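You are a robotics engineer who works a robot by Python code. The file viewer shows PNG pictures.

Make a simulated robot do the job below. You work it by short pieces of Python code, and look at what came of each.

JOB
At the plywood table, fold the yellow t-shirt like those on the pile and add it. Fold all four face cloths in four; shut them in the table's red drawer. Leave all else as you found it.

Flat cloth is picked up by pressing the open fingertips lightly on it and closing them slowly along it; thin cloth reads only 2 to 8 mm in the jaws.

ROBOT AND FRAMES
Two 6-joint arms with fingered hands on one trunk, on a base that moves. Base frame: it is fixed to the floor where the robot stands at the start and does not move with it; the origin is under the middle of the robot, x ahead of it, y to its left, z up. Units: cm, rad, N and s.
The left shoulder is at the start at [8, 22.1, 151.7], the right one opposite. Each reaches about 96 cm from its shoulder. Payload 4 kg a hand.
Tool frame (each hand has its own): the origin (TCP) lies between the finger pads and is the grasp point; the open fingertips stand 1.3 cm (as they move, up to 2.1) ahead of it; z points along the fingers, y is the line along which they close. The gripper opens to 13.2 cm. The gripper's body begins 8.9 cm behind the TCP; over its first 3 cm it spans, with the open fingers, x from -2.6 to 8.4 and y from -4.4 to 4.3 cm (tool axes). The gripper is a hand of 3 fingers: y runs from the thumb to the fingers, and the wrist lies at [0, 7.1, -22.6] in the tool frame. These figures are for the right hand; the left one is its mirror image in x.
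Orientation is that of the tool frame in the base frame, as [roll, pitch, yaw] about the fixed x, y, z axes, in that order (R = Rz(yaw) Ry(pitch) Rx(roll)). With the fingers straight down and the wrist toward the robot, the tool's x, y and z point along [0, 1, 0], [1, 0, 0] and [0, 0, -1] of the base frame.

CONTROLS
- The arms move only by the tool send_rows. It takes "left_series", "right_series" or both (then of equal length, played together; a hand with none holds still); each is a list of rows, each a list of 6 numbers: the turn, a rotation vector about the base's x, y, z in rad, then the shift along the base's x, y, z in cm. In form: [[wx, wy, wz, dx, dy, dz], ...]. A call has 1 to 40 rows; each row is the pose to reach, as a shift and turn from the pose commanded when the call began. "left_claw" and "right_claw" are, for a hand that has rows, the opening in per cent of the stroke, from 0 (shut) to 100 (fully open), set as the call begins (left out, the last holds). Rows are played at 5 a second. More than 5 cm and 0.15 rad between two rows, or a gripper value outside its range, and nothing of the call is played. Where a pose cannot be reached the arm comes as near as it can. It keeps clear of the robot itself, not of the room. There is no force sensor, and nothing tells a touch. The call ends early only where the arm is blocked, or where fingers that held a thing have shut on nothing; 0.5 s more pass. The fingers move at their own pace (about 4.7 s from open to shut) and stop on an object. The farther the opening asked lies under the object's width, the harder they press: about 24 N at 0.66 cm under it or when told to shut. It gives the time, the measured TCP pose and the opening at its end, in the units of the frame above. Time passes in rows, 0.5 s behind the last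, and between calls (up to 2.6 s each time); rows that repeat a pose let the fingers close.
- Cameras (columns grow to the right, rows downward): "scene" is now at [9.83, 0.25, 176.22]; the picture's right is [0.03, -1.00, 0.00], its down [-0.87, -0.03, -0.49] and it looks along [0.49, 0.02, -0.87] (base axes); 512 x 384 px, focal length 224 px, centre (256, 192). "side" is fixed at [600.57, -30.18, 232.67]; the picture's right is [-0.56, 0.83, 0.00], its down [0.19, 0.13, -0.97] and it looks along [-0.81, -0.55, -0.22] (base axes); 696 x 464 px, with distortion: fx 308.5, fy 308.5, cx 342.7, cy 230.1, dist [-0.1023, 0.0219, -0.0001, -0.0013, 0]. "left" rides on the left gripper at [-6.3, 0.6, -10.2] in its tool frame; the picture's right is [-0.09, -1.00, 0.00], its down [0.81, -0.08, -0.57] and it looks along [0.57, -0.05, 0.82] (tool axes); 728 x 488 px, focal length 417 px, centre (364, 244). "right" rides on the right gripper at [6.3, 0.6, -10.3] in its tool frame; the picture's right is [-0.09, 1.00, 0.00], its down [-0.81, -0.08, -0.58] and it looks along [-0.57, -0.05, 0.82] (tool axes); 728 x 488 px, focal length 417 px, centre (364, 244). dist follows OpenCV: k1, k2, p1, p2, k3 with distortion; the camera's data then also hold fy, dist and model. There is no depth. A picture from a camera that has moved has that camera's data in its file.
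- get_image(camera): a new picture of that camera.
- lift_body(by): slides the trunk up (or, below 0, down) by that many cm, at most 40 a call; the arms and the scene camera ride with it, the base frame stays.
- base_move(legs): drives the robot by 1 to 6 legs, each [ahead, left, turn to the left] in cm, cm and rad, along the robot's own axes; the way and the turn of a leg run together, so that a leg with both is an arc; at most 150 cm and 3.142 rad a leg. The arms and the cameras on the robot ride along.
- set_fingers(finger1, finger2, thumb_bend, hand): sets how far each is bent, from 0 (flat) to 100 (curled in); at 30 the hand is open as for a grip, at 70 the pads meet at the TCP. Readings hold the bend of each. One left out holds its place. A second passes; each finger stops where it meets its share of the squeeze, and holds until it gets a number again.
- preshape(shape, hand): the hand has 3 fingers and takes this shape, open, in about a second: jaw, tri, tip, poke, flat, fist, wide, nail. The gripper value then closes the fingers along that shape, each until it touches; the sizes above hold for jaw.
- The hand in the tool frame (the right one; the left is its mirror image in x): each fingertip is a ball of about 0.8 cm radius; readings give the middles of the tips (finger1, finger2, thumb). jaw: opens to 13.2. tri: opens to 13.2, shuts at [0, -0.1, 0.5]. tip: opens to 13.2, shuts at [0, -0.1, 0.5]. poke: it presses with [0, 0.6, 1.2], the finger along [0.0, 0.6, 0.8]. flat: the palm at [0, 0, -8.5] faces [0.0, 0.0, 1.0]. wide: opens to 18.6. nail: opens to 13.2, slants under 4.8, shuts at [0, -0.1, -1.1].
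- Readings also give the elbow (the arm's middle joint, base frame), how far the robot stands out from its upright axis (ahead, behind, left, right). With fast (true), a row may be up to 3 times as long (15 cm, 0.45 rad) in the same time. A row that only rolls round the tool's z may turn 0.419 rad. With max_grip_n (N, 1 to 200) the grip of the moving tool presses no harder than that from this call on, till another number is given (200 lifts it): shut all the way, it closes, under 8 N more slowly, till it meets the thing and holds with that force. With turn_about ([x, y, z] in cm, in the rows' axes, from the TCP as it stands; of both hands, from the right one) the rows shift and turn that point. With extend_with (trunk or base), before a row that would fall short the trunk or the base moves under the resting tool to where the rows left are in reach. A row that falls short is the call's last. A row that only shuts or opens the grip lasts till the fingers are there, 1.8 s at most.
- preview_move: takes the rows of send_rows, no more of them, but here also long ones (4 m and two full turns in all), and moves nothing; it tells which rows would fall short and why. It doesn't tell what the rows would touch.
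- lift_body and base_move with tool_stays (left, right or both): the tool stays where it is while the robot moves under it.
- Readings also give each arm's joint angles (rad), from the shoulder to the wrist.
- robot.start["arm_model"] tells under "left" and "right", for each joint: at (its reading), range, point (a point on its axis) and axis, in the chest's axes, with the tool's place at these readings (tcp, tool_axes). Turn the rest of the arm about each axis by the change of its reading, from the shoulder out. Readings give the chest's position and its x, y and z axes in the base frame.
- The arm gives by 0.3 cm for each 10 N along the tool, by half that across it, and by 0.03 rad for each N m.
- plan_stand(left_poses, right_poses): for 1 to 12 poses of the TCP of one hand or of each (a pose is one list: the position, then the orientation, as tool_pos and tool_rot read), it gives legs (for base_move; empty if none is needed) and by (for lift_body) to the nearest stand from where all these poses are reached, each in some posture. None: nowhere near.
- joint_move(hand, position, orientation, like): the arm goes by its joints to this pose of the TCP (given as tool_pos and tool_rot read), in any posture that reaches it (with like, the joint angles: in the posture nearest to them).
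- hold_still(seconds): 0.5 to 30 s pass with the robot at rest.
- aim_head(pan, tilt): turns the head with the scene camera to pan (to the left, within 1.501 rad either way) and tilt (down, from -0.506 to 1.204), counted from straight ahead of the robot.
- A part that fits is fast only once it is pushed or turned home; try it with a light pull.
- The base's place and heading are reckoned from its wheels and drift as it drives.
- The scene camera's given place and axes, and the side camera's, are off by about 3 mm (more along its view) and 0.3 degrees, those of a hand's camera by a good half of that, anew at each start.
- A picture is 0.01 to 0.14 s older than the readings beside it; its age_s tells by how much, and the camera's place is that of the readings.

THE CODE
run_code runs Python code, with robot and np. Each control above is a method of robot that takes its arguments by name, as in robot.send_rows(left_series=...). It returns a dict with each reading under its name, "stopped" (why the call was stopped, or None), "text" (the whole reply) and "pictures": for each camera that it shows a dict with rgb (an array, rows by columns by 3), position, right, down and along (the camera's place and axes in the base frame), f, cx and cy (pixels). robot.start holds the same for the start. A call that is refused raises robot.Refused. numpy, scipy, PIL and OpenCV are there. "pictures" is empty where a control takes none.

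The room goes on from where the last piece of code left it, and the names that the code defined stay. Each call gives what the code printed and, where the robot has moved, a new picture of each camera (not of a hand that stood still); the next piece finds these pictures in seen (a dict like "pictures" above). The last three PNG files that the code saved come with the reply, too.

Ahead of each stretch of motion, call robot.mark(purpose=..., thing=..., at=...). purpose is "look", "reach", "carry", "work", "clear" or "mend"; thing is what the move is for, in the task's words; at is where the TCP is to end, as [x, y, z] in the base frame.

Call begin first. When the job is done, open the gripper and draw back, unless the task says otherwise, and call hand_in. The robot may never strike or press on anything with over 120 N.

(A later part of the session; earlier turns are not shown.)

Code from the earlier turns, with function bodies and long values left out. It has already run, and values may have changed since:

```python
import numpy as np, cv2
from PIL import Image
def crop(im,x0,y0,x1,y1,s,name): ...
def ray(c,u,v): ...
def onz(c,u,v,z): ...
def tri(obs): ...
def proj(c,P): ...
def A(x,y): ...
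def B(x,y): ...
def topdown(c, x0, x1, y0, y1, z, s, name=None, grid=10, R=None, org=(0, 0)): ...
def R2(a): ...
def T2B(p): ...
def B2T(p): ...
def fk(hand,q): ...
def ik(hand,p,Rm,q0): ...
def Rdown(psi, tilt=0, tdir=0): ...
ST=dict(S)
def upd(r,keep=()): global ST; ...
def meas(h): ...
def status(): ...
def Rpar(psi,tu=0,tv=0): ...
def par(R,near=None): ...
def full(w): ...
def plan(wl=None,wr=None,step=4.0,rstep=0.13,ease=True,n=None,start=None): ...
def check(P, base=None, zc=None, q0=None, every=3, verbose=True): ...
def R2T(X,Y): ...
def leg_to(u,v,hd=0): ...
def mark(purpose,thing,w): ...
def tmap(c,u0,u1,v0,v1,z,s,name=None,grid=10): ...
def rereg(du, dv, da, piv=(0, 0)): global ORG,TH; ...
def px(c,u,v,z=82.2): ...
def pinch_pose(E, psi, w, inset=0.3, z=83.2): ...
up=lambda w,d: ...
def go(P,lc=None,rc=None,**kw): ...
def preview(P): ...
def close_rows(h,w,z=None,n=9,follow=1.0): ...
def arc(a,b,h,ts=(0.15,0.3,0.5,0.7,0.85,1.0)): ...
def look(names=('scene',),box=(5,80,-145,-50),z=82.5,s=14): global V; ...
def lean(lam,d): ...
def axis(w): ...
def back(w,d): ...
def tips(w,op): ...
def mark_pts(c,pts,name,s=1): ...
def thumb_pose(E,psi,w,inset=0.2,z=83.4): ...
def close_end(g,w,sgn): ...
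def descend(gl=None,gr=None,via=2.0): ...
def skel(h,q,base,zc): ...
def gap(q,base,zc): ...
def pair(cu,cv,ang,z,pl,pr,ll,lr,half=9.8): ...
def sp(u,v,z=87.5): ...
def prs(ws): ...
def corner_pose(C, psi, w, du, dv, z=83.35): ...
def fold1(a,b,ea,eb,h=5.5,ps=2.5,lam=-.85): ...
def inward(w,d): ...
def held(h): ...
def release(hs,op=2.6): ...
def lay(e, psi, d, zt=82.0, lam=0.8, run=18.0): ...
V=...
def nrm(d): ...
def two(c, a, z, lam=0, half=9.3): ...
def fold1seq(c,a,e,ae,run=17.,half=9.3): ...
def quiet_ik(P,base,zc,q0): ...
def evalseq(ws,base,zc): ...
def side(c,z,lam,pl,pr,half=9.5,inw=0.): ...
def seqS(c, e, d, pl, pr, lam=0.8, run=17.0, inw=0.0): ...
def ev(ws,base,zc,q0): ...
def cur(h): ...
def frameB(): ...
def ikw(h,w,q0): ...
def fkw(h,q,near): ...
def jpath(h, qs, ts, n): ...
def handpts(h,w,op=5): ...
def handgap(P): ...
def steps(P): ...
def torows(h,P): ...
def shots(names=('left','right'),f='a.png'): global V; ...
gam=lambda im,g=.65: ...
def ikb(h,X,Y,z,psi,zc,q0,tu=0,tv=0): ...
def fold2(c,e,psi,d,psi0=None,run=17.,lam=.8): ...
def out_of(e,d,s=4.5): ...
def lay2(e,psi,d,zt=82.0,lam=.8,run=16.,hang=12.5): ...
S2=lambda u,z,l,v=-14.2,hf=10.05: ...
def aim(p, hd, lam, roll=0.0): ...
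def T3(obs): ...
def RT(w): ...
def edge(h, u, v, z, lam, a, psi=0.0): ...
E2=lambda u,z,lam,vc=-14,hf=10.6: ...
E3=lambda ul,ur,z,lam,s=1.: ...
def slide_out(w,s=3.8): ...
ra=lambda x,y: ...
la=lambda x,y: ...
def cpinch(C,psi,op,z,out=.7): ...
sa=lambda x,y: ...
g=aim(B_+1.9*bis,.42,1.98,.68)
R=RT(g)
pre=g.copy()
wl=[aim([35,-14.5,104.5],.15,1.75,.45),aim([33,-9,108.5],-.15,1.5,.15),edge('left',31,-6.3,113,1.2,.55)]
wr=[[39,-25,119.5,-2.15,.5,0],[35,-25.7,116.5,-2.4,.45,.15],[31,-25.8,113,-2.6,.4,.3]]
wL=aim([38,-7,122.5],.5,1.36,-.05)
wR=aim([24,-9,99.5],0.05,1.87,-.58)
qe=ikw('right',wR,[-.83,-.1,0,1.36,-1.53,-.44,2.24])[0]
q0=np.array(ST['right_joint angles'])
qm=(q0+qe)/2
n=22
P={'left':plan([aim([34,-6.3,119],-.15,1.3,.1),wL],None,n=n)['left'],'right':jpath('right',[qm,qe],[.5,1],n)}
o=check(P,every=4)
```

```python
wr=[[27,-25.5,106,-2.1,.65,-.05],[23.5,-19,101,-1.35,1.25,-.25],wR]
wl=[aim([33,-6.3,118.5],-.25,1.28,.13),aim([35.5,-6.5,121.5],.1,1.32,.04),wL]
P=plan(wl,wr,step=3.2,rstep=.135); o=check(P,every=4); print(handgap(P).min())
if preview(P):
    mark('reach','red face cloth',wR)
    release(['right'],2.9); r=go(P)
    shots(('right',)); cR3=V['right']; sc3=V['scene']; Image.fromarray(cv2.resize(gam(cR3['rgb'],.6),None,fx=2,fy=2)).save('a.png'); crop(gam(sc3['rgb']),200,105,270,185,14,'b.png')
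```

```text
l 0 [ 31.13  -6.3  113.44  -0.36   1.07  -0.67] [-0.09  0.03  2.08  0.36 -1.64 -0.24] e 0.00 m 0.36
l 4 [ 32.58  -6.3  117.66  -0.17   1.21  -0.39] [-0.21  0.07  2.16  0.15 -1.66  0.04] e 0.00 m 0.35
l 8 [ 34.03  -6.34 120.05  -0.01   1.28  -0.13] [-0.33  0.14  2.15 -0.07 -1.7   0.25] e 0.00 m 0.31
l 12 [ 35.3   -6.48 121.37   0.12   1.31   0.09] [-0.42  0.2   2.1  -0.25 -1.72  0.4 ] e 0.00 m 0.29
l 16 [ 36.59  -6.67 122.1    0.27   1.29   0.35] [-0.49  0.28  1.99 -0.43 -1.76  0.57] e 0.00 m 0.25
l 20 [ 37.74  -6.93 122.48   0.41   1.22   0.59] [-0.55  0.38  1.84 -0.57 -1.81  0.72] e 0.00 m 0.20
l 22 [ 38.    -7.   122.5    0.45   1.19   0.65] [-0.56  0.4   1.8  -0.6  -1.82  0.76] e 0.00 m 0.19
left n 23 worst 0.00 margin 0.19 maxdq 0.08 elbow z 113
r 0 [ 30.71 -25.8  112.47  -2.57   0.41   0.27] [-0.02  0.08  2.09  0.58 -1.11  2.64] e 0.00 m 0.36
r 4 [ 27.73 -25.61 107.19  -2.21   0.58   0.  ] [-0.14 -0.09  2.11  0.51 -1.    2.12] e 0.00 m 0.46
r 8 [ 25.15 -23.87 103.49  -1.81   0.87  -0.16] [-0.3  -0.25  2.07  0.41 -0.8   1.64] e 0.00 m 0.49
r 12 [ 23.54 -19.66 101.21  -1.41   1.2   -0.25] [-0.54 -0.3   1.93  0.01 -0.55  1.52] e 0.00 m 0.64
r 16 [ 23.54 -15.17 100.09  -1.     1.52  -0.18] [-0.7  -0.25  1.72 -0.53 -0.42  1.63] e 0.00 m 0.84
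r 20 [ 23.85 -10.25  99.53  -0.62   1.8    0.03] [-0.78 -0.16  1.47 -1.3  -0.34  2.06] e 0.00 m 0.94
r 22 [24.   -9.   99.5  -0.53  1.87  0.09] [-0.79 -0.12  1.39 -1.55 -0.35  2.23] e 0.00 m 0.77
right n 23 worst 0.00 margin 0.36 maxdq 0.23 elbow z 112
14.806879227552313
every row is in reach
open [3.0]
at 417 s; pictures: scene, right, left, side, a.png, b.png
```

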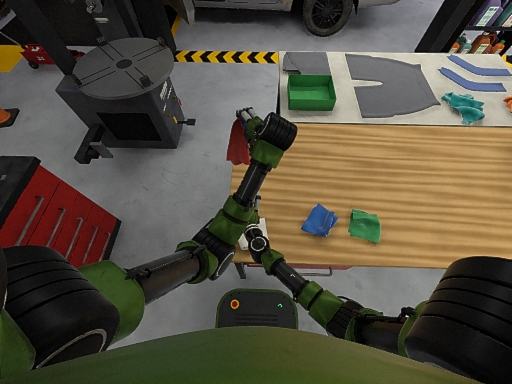

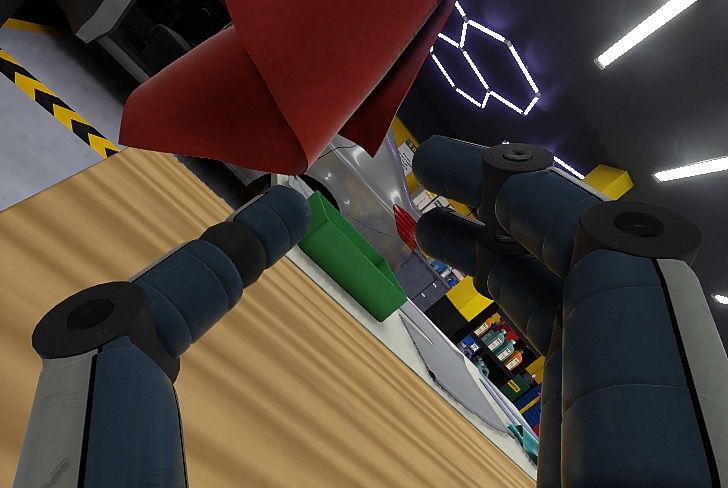

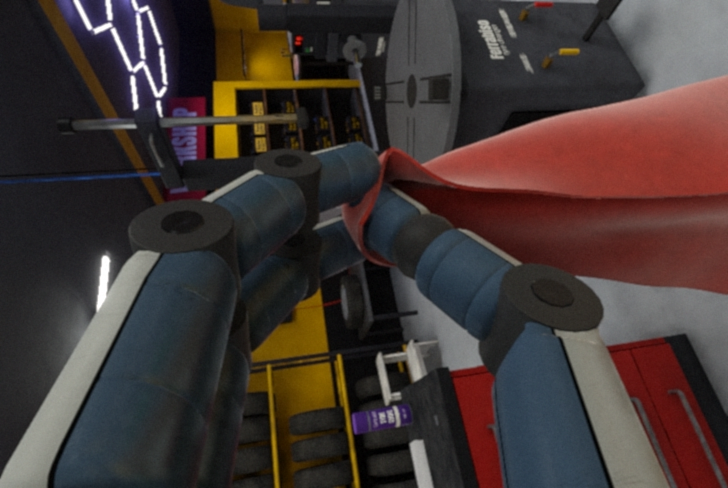

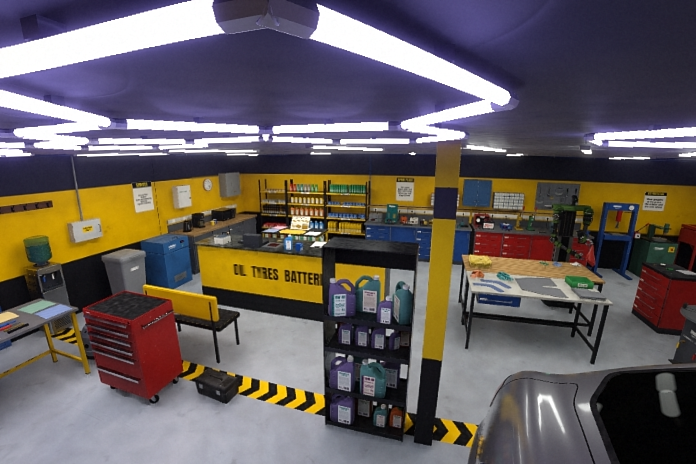

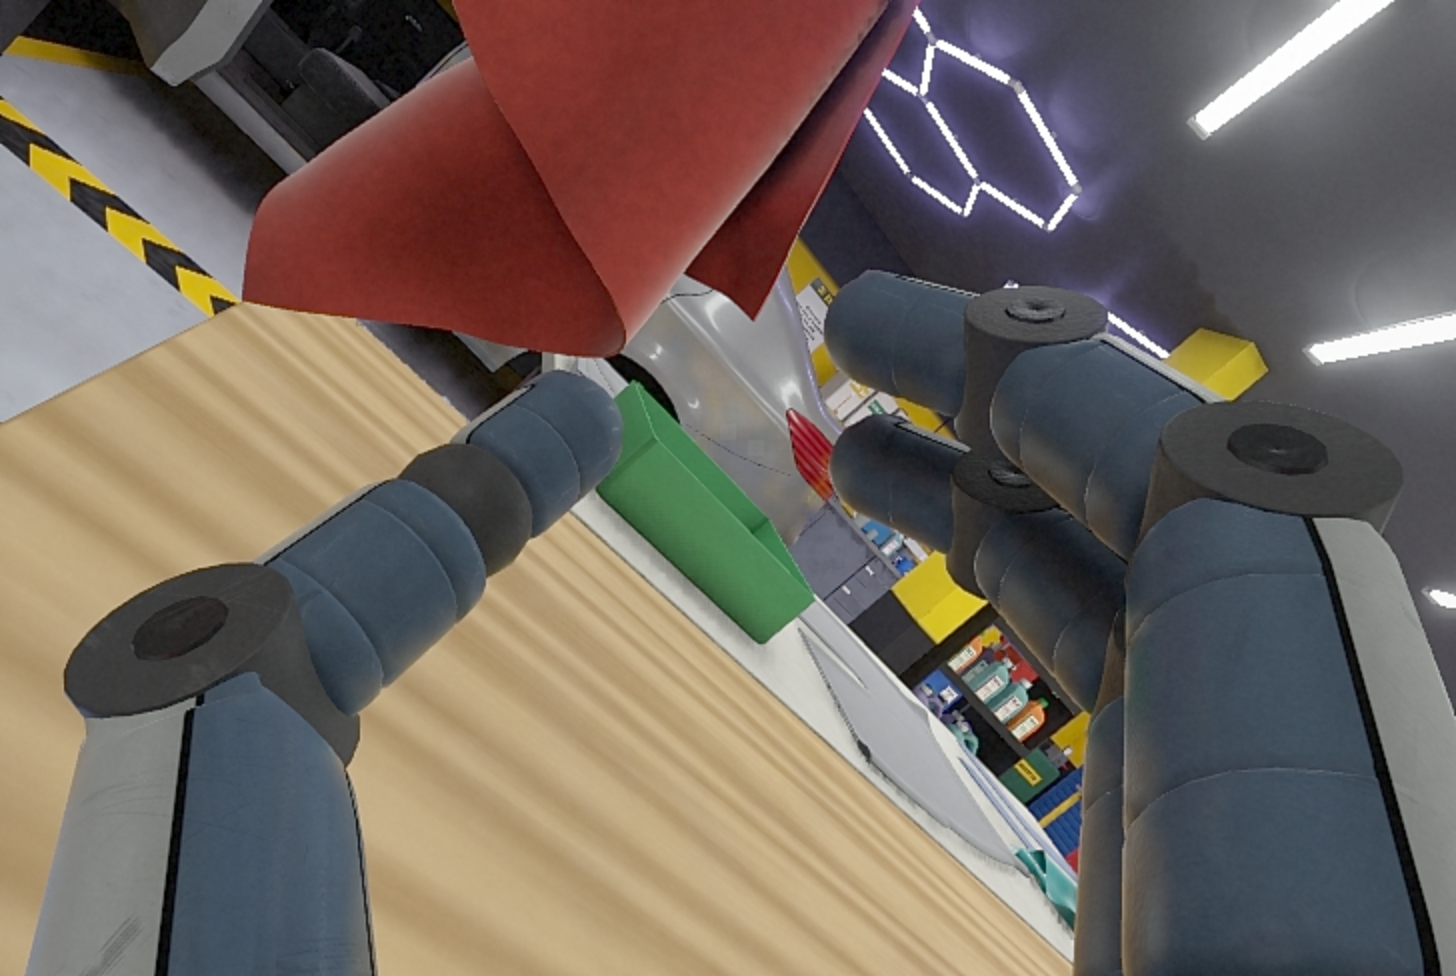

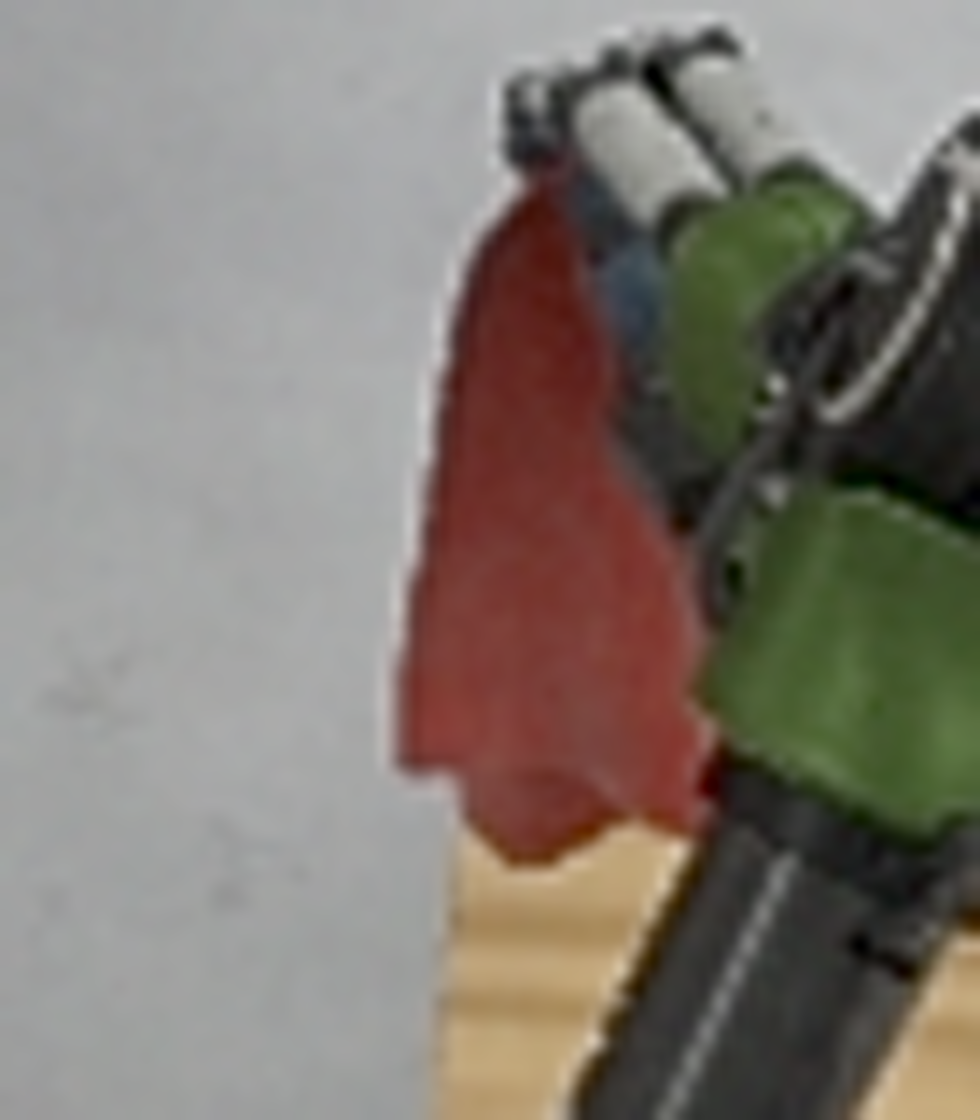

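```python
sa=lambda x,y:(200+x/14-.46,105+y/14-.46)
o,d=ray(cR3,376,158)
for t in (22,24,26,28,30,32): p=o+d*t; print(B2T(p),'dist %.1f'%np.linalg.norm(B2T(p)-cur('left')[:3]),(proj(sc3,p)[0]-[199.54,104.54])*14)
print('fold',T3([(cR3,311,172),(sc3,*sa(697,833))]),'C',T3([(cR3,120,149),(sc3,*sa(525,865))]),'A',T3([(cR3,376,158),(sc3,*sa(705,795))]))
crop(gam(cR3['rgb'],.55),270,0,480,190,6,'a.png')
```

```text
[ 33.92 -10.68 101.46] dist 21.7 [752.8  856.93]
[ 35.84 -11.24 101.55] dist 21.5 [774.78 801.04]
[ 37.76 -11.8  101.65] dist 21.4 [796.35 746.18]
[ 39.68 -12.36 101.75] dist 21.5 [817.54 692.31]
[ 41.6  -12.92 101.85] dist 21.8 [838.34 639.42]
[ 43.51 -13.48 101.95] dist 22.2 [858.77 587.47]
fold (array([36.87, -9.2 , 98.33]), [0.35, 0.35]) C (array([41.46, -2.1 , 90.17]), [0.67, 0.67]) A (array([ 35.42, -10.15, 101.76]), [0.96, 0.96])
at 417 s; pictures: a.png
```

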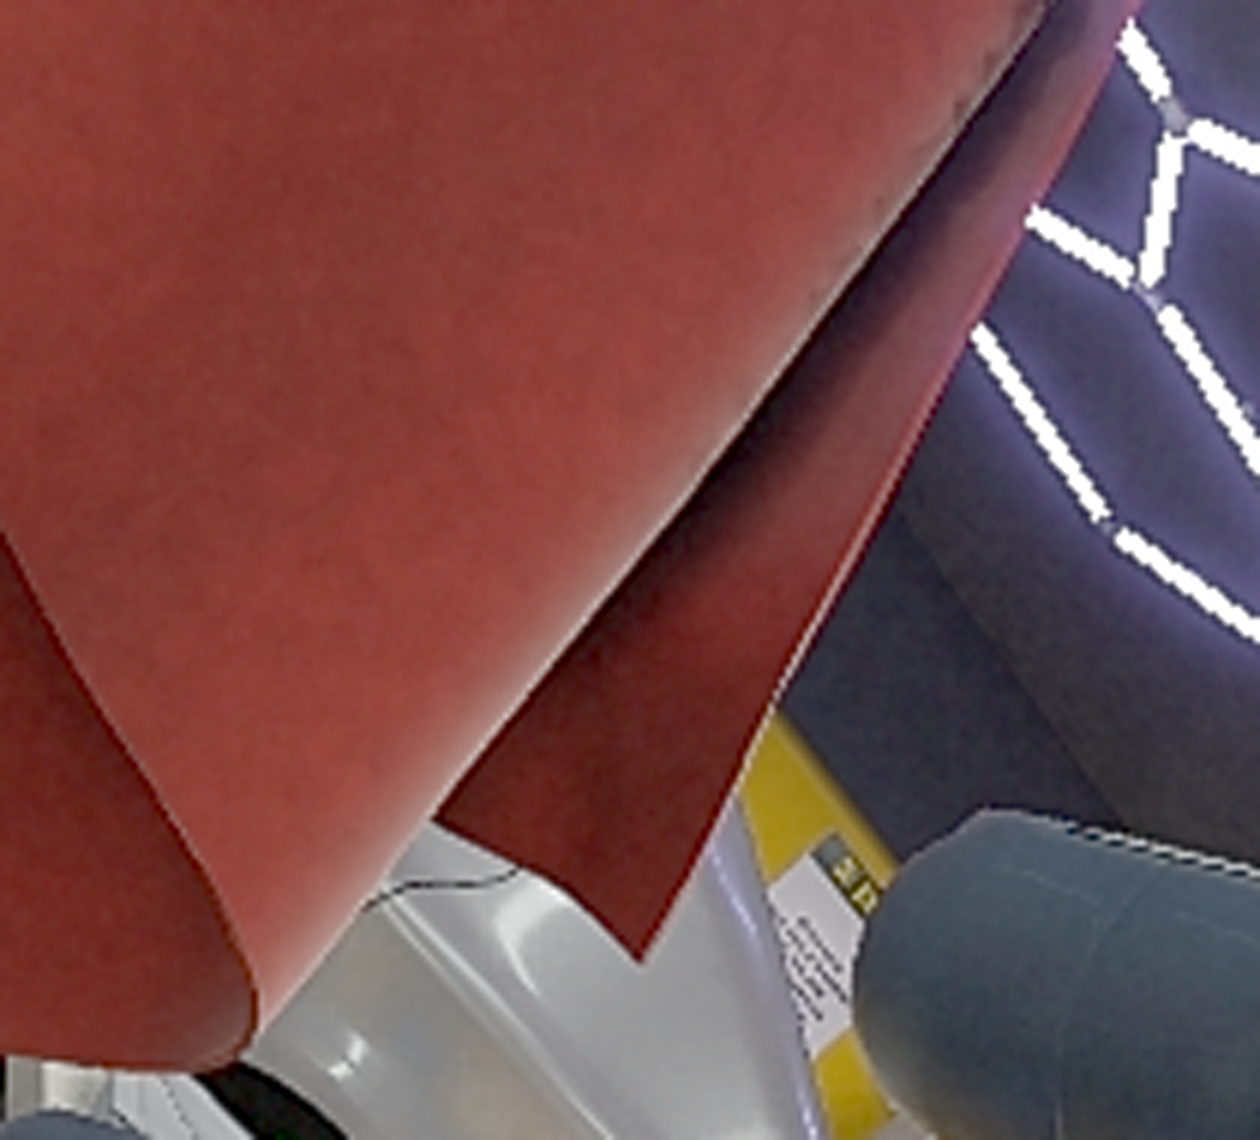

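```python
wr=[aim([26.5,-16,100.5],.4,1.7,-.9),aim([33.5,-19.5,102.5],.8,1.55,-1.3)]
P=plan(None,wr,step=3,rstep=.13); o=check(P,every=3)
print(handgap({'right':P['right'],'left':np.array([cur('left')]*len(P['right']))}).min(),gap({'right':o['right'],'left':np.array(ST['left_joint angles'])},(-28.72,-13.74,0),150)[0])
if preview(P):
    r=go(P); shots(('right',)); cR4=V['right']; Image.fromarray(cv2.resize(gam(cR4['rgb'],.6),None,fx=2,fy=2)).save('a.png')
```

```text
r 0 [24.03 -9.52 99.53 -0.53  1.85  0.13] [-0.76 -0.14  1.42 -1.53 -0.29  2.22] e 0.00 m 0.79
r 3 [ 24.96 -13.33  99.95  -0.51   1.72   0.42] [-0.47 -0.23  1.55 -1.87  0.24  2.58] e 0.00 m 0.42
r 6 [ 26.95 -16.5  100.66  -0.5    1.52   0.72] [-0.15 -0.19  1.57 -1.8   0.84  2.57] e 0.00 m 0.43
r 9 [ 30.47 -18.65 101.68  -0.5    1.27   0.97] [ 0.05 -0.    1.43 -1.79  1.32  2.71] e 0.00 m 0.29
r 12 [ 33.5  -19.5  102.5   -0.5    1.08   1.11] [ 0.1   0.18  1.24 -1.76  1.56  2.79] e 0.00 m 0.21
right n 13 worst 0.20 margin 0.00 maxdq 0.87 elbow z 112
18.6706996149077 23.45211099304672
right hand would fall short: row 3, 4, 5, 6, 7, 8, 9, 10, 11, 12, 13 (row 3: the arm can't take that pose from this posture; short by 0.6 cm and 0.035 rad; another posture of the arm reaches the last pose; with extend_with the robot looks for a place from which the rows are in reach)
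at 420 s; pictures: scene, side
```

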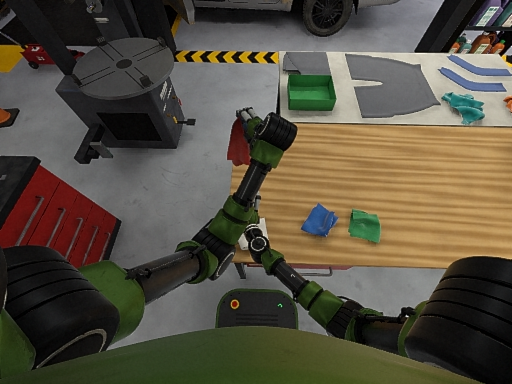

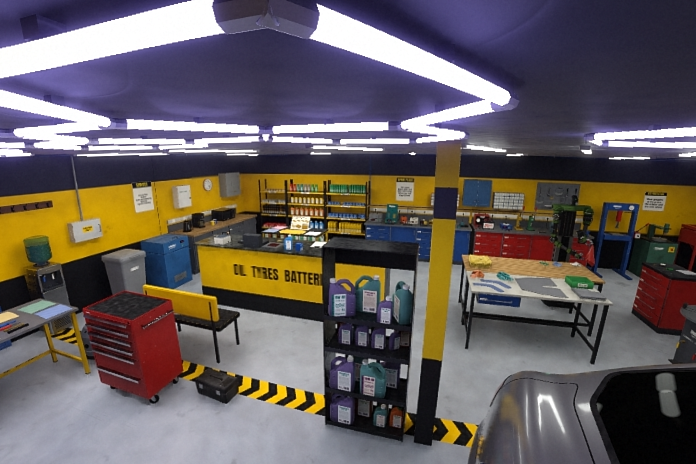

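```python
wr=[aim([24.5,-11.5,99.8],.12,1.5,-.7),aim([26,-15,100.3],.35,1.32,-.95),aim([29.5,-18.3,101.3],.62,1.35,-1.2),aim([33.5,-19.5,102.5],.8,1.5,-1.35)]
P=plan(None,wr,step=2.5,rstep=.1); o=check(P,every=3)
if preview(P):
    r=go(P); shots(('right',)); cR4=V['right']; Image.fromarray(cv2.resize(gam(cR4['rgb'],.6),None,fx=2,fy=2)).save('a.png')
```

```text
r 0 [24.   -9.14 99.51 -0.53  1.84  0.09] [-0.79 -0.13  1.42 -1.4  -0.34  2.1 ] e 0.00 m 0.90
r 3 [ 24.28 -10.64  99.69  -0.57   1.59   0.14] [-0.69 -0.21  1.66 -0.3  -0.41  1.12] e 0.00 m 0.91
r 6 [ 25.06 -13.14 100.01  -0.59   1.35   0.29] [-0.47 -0.23  1.81  0.44 -0.7   0.5 ] e 0.00 m 0.76
r 9 [ 26.65 -15.9  100.49  -0.6    1.2    0.53] [-0.19 -0.18  1.79  0.89 -1.05  0.15] e 0.00 m 0.78
r 12 [ 29.64 -18.37 101.34  -0.58   1.1    0.8 ] [ 0.01 -0.03  1.6   1.16 -1.37 -0.05] e 0.00 m 0.64
r 15 [ 33.03 -19.44 102.36  -0.55   1.05   1.04] [ 0.1   0.15  1.31  1.35 -1.55 -0.23] e 0.00 m 0.45
r 16 [ 33.5  -19.5  102.5   -0.55   1.05   1.08] [ 0.1   0.18  1.27  1.37 -1.57 -0.25] e 0.00 m 0.44
right n 17 worst 0.00 margin 0.44 maxdq 0.43 elbow z 112
every row is in reach
at 427 s; pictures: scene, right, side, a.png
```

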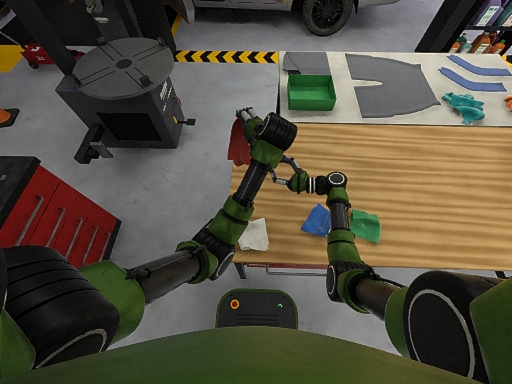

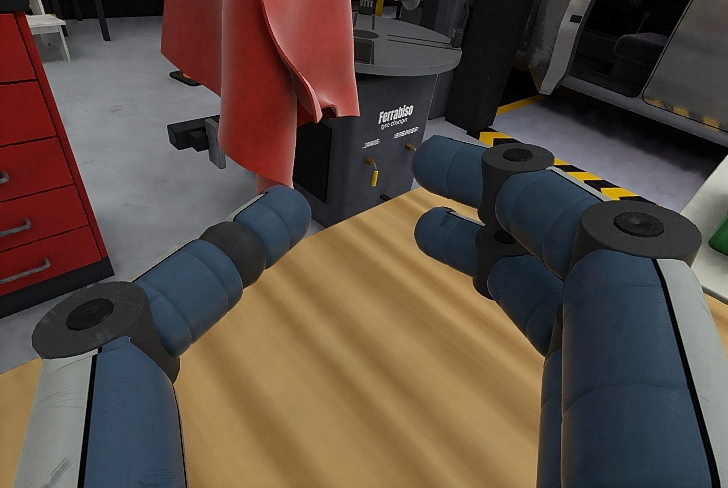

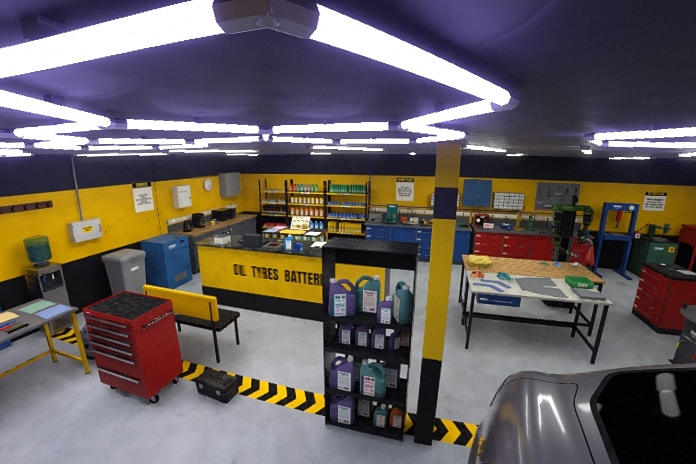

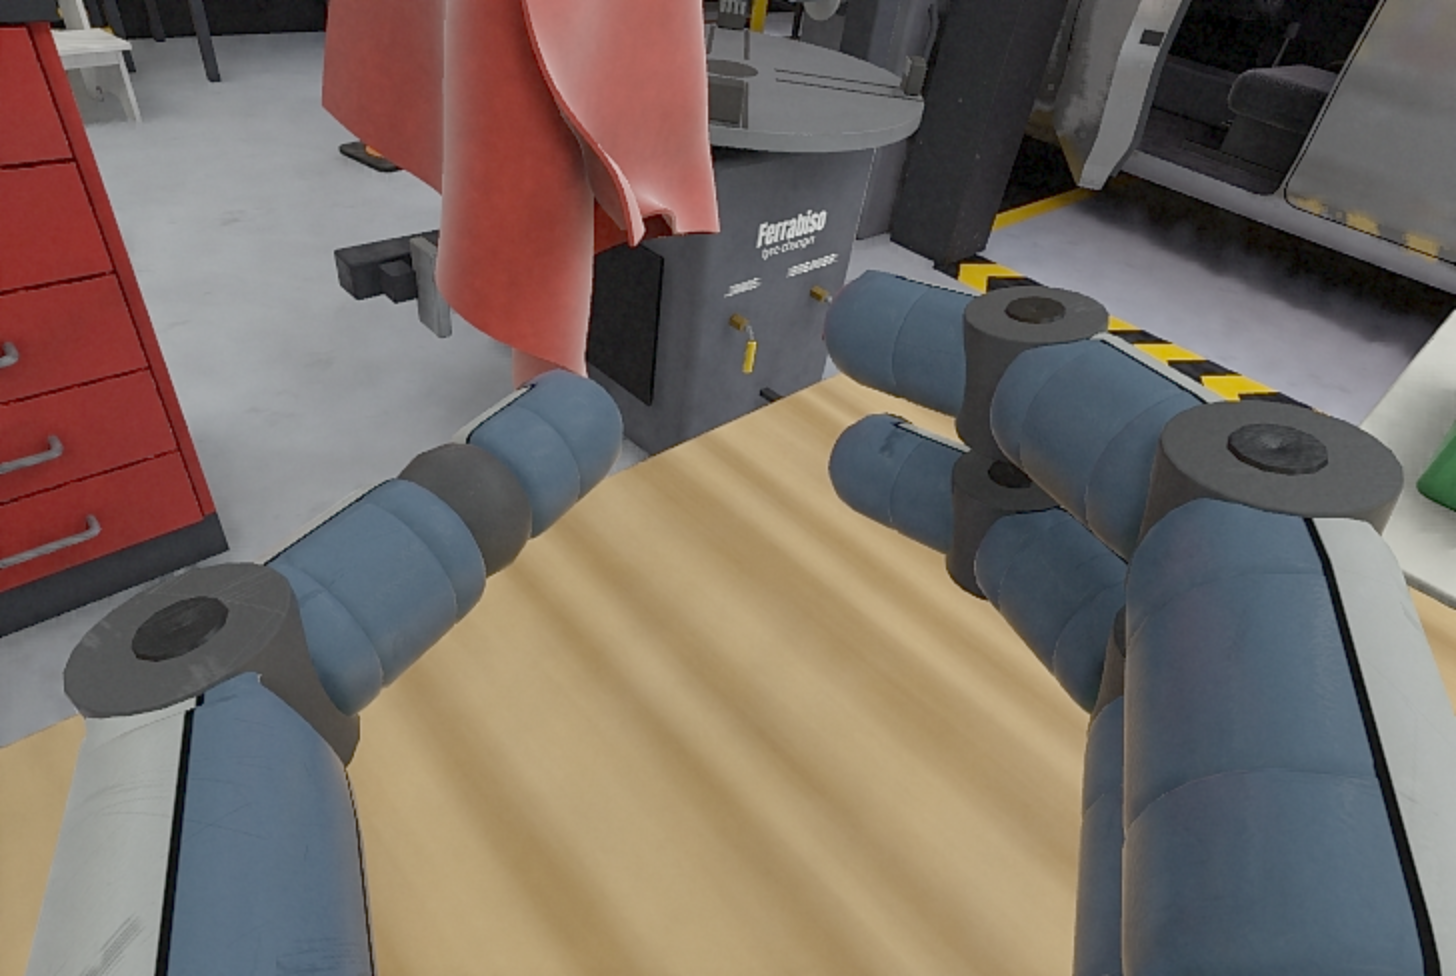

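```python
status()
import inspect
print(T3([(cR3,376,158),(cR4,316,122)]))
```

```text
t 427.4 base(T) [-28.72 -13.74] -0.0 chest z 149.97
left T [ 38.    -7.15 122.54] psi 0.45 tilt [1.2  0.65] w 0.0 dz cmd 0.04 q [-0.57  0.4   1.81 -0.61 -1.83  0.76]
right T [ 33.48 -19.44 102.51] psi -0.55 tilt [1.05 1.08] w 3.0 dz cmd 0.01 q [ 0.11  0.16  1.29  1.38 -1.57 -0.25]
(array([ 37.81, -11.83, 101.62]), [0.04, 0.04])
at 427 s; pictures: none, as the robot has not moved
```

```python
shots(('right','left'))
Image.fromarray(cv2.resize(V['scene']['rgb'],None,fx=2.5,fy=2.5,interpolation=cv2.INTER_CUBIC)).save('b.png')
crop(gam(V['right']['rgb'],.7),200,0,560,300,3,'c.png')
print(RT(cur('right')).round(2)); print(tips(cur('right'),3.0))
```

```text
[[-0.11  0.71  0.69]
 [ 0.2  -0.67  0.72]
 [ 0.97  0.22 -0.07]]
[[ 35.39 -20.47 104.15]
 [ 35.65 -20.96 101.81]
 [ 32.12 -17.63 101.96]]
at 427 s; pictures: a.png, b.png, c.png
```

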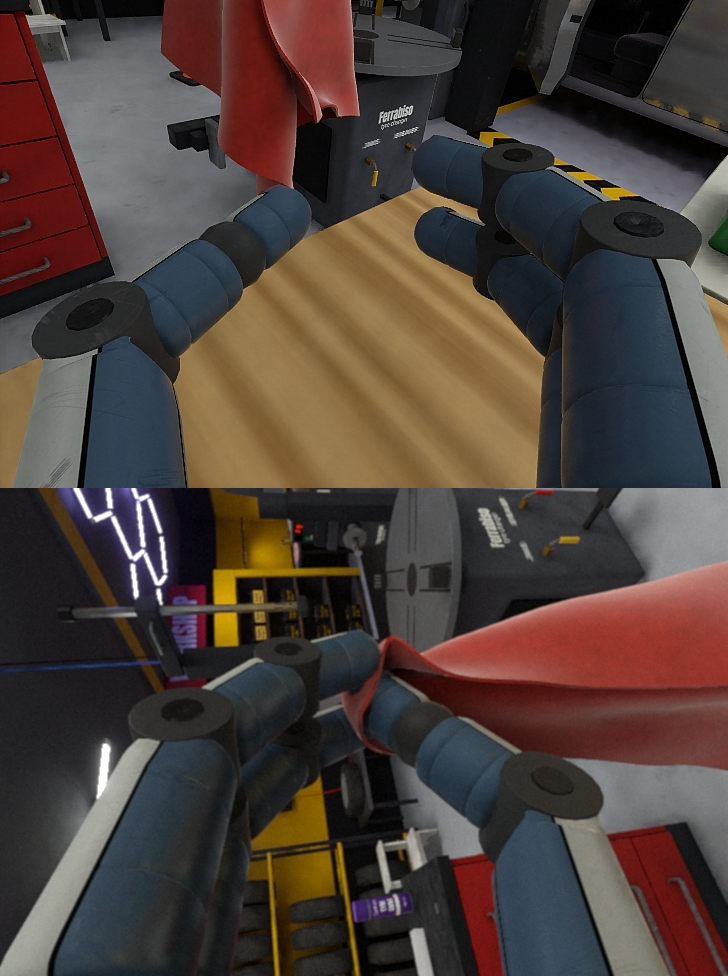

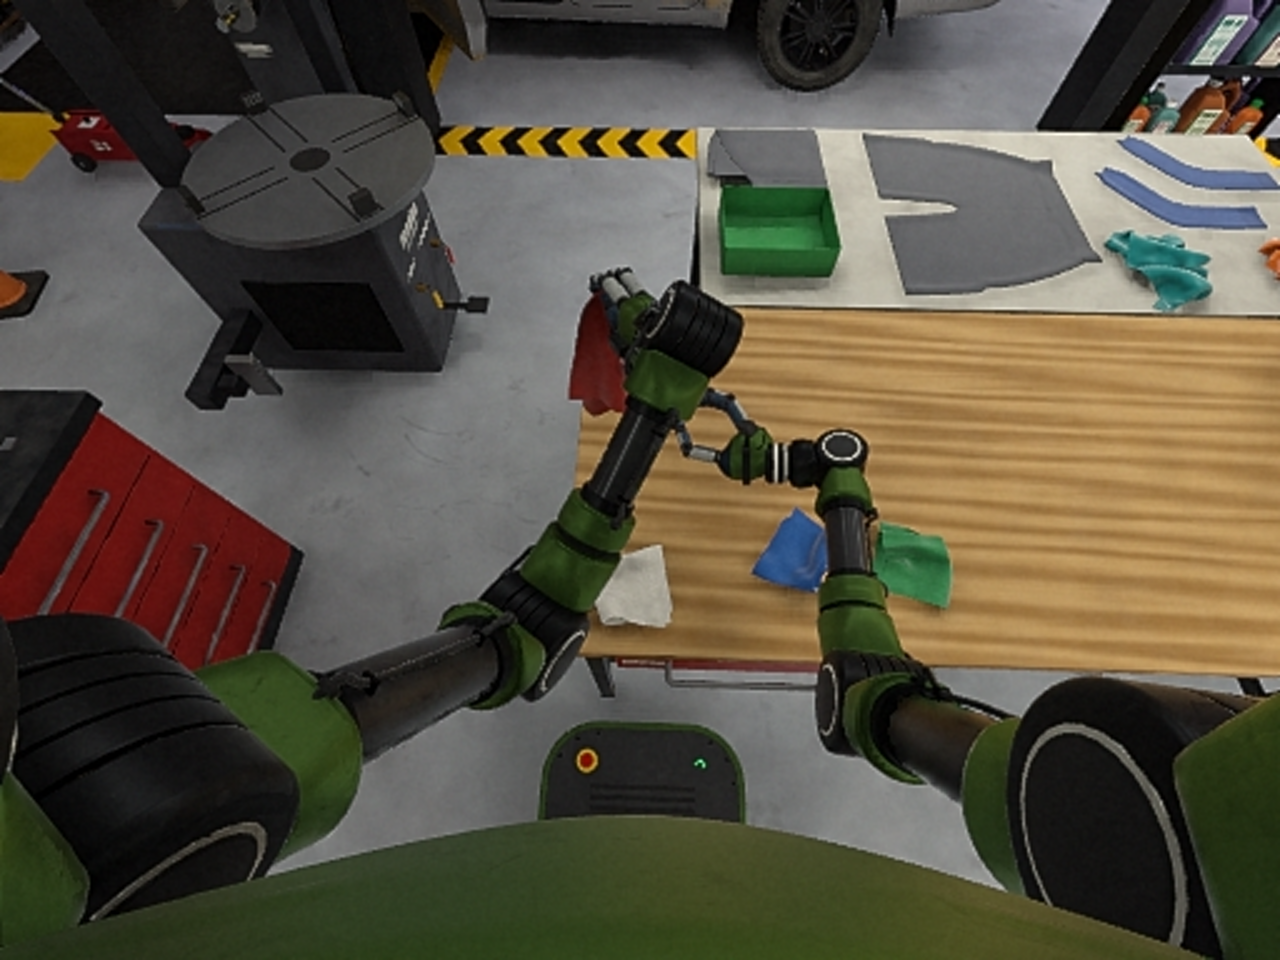

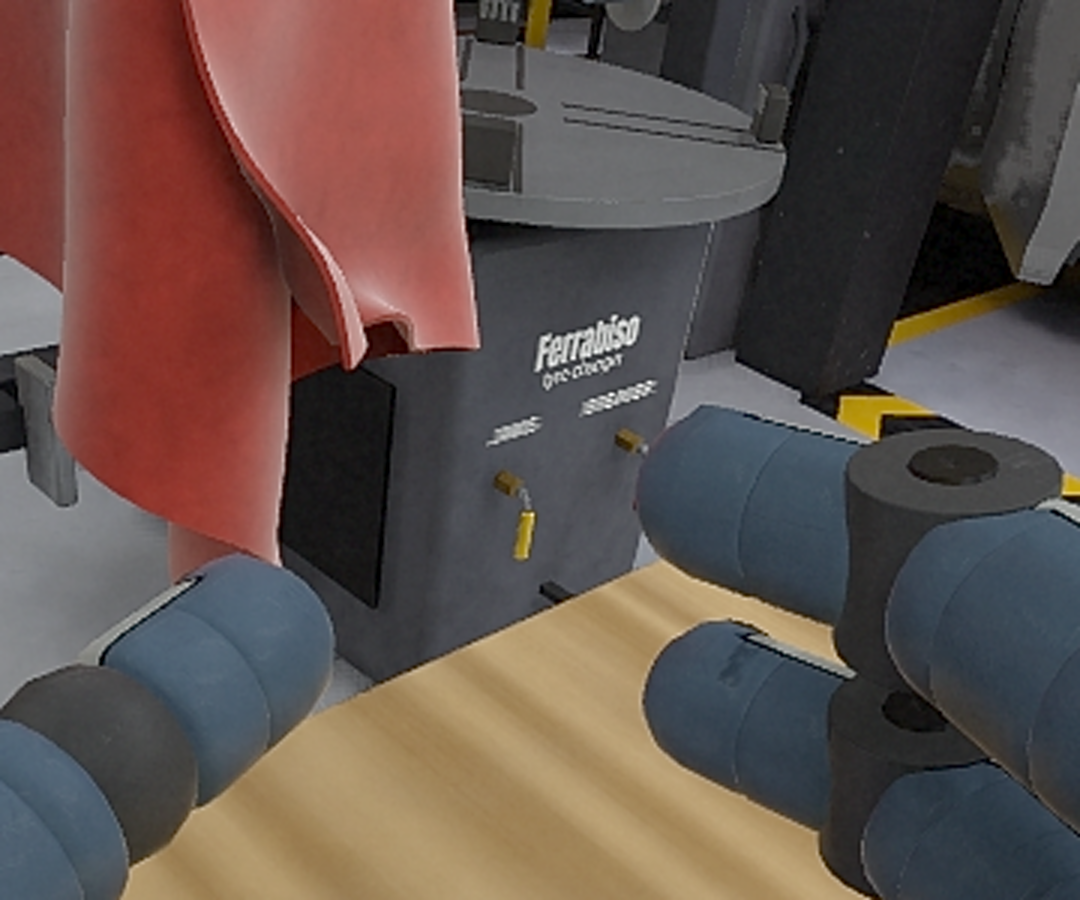

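```python
crop(gam(cR3['rgb'],.7),240,20,540,260,4,'a.png')
crop(gam(cR4['rgb'],.7),180,0,480,240,4,'b.png')
for c in (cR3,cR4): print(B2T(np.array(c['position'])))
```

```text
[ 12.83  -4.54 100.37]
[ 26.14 -25.87 109.43]
at 427 s; pictures: a.png, b.png
```

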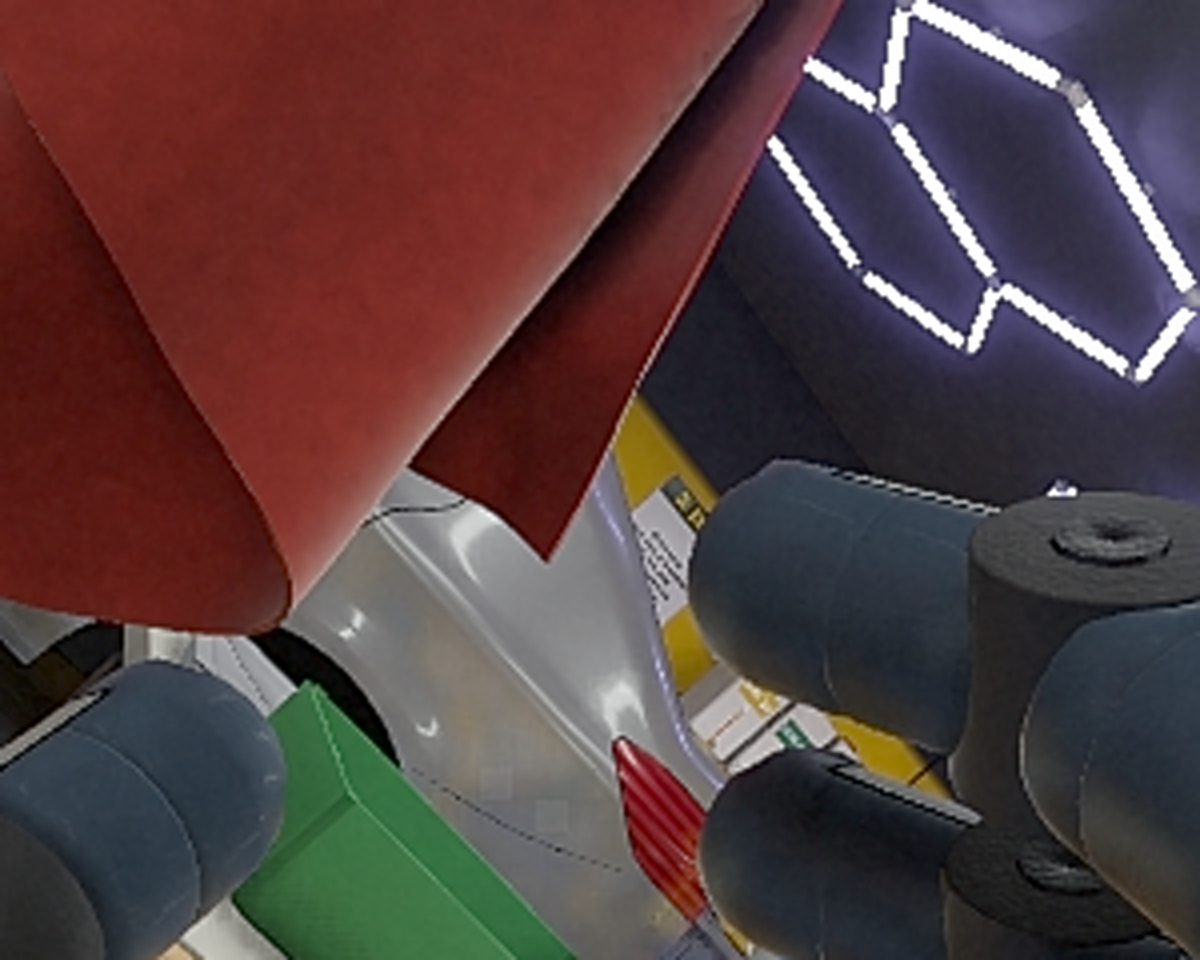

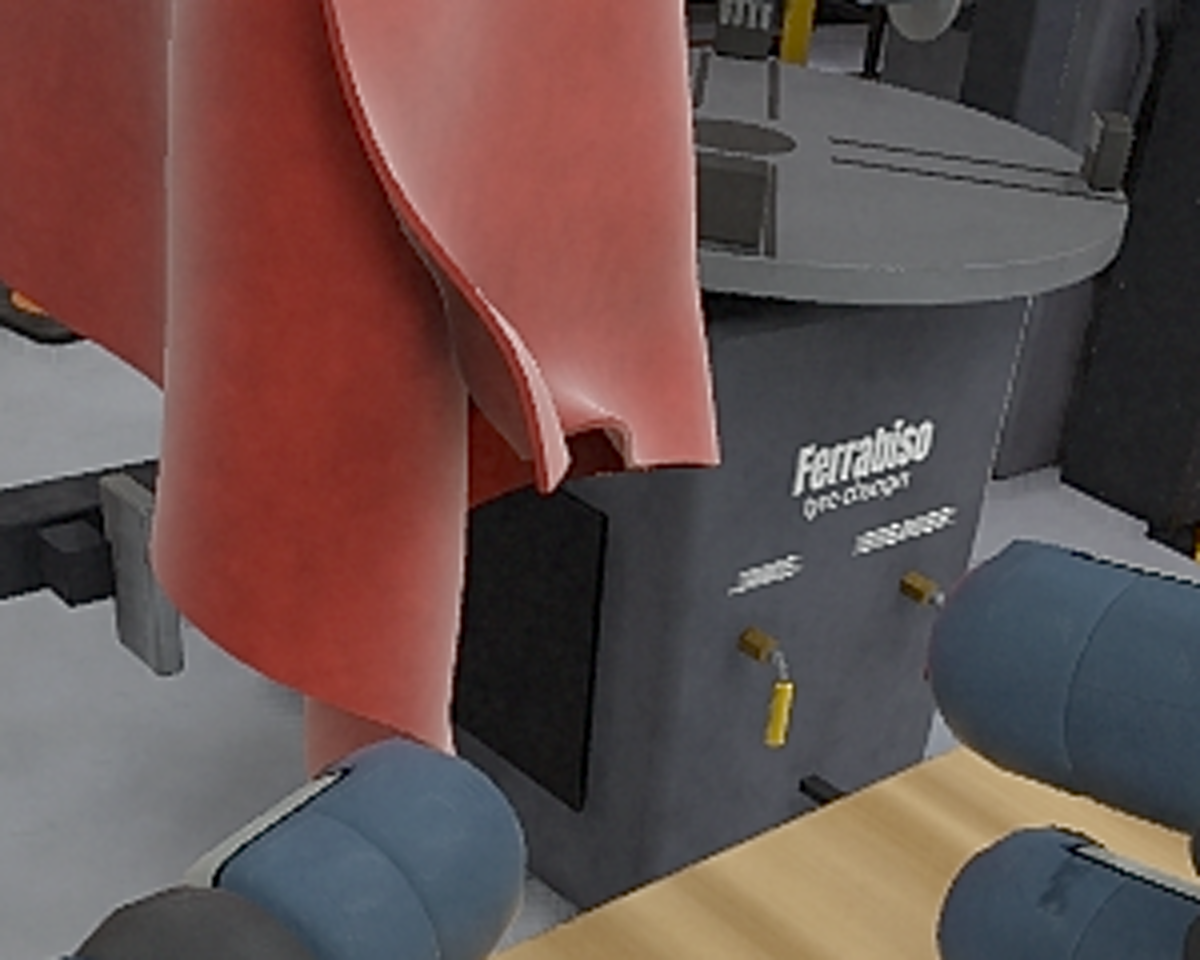

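```python
def dense(pl,n=60):
    pl=np.array(pl,float); s=np.r_[0,np.cumsum(np.linalg.norm(np.diff(pl,axis=0),axis=1))]; t=np.linspace(0,s[-1],n)
    return np.c_[np.interp(t,s,pl[:,0]),np.interp(t,s,pl[:,1])]
def match(c1,pts,c2,pl):
    D=dense(pl,200)
    for p in pts:
        r=[T3([(c1,*p),(c2,*d)]) for d in D]; k=int(np.argmin([sum(x[1]) for x in r])); print(p,D[k].round(0),r[k])
match(cR4,[(316,122),(313,100),(307,87),(295,71),(279,52),(266,22),(261,0)],cR3,[(376,160),(399,120),(430,62),(449,20)])
print()
match(cR3,[(376,158),(368,152),(361,145),(352,141),(343,137)],cR4,[(317,122),(322,115),(322,108),(331,105),(338,108),(338,116),(359,116)])
print('near fold')
match(cR4,[(294,187),(296,150),(297,110)],cR3,[(313,172),(343,137),(430,20)])
```

```text
(316, 122) [376. 159.] (array([ 37.77, -11.89, 101.61]), [0.01, 0.01])
(313, 100) [384. 146.] (array([ 37.78, -11.58, 102.51]), [0.0, 0.0])
(307, 87) [389. 137.] (array([ 37.6 , -11.35, 103.03]), [0.0, 0.0])
(295, 71) [395. 127.] (array([ 37.2 , -11.01, 103.64]), [0.01, 0.01])
(279, 52) [402. 114.] (array([ 36.67, -10.6 , 104.34]), [0.01, 0.01])
(266, 22) [412.  95.] (array([ 36.39, -10.12, 105.36]), [0.01, 0.01])
(261, 0) [420.  82.] (array([ 36.36,  -9.84, 106.08]), [0.01, 0.01])

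(376, 158) [318. 120.] (array([ 37.94, -11.85, 101.66]), [0.0, 0.0])
(368, 152) [321. 116.] (array([ 38.49, -11.38, 101.55]), [0.0, 0.0])
(361, 145) [322. 111.] (array([ 38.95, -10.87, 101.52]), [0.0, 0.0])
(352, 141) [322. 111.] (array([ 39.36, -10.39, 101.27]), [0.0, 0.0])
(343, 137) [322. 111.] (array([ 39.78,  -9.9 , 101.02]), [0.0, 0.0])
near fold
(294, 187) [313. 172.] (array([ 37.85, -10.12,  97.81]), [0.52, 0.52])
(296, 150) [323. 160.] (array([38.26, -9.81, 99.16]), [0.0, 0.0])
(297, 110) [345. 135.] (array([ 38.43,  -9.59, 101.18]), [0.01, 0.01])
at 427 s; pictures: none, as the robot has not moved
```

```python
wR=aim([38.7,-10.8,102.65],.85,1.55,-1.35)
R=RT(wR); print(R.round(2)); pre=wR.copy(); pre[:3]-=3.6*R[:,2]
P=plan(None,[pre,wR],step=2.6)
check(P,every=2); print(tips(wR,2.4))
if preview(P):
    mark('reach','red face cloth',wR); go(P,rc=2.4/.132); status(); shots(('right',)); crop(gam(V['right']['rgb'],.7),200,40,560,340,3,'b.png')
```

```text
[[-0.15  0.74  0.66]
 [ 0.16 -0.64  0.75]
 [ 0.98  0.22 -0.02]]
r 0 [ 33.75 -18.68 102.55  -0.54   1.04   1.09] [ 0.09  0.19  1.24  1.38 -1.56 -0.27] e 0.00 m 0.44
r 2 [ 35.52 -14.8  102.71  -0.5    1.02   1.16] [ 0.01  0.27  1.12  1.42 -1.51 -0.33] e 0.00 m 0.49
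r 4 [ 38.09 -11.39 102.68  -0.5    1.02   1.16] [-0.06  0.36  0.98  1.44 -1.44 -0.37] e 0.00 m 0.56
r 5 [ 38.7  -10.8  102.65  -0.5    1.02   1.16] [-0.07  0.38  0.94  1.44 -1.43 -0.39] e 0.00 m 0.57
right n 6 worst 0.00 margin 0.44 maxdq 0.08 elbow z 114
[[ 40.36 -11.55 104.26]
 [ 40.72 -11.93 101.92]
 [ 37.47  -9.17 102.19]]
every row is in reach
t 429.1 base(T) [-28.72 -13.74] -0.0 chest z 149.97
left T [ 37.98  -7.13 122.54] psi 0.45 tilt [1.2  0.65] w 0.0 dz cmd 0.04 q [-0.57  0.4   1.81 -0.61 -1.83  0.76]
right T [ 38.71 -10.73 102.69] psi -0.51 tilt [1.02 1.16] w 2.4 dz cmd 0.04 q [-0.07  0.36  0.98  1.44 -1.43 -0.37]
at 429 s; pictures: scene, right, side, a.png, b.png
```

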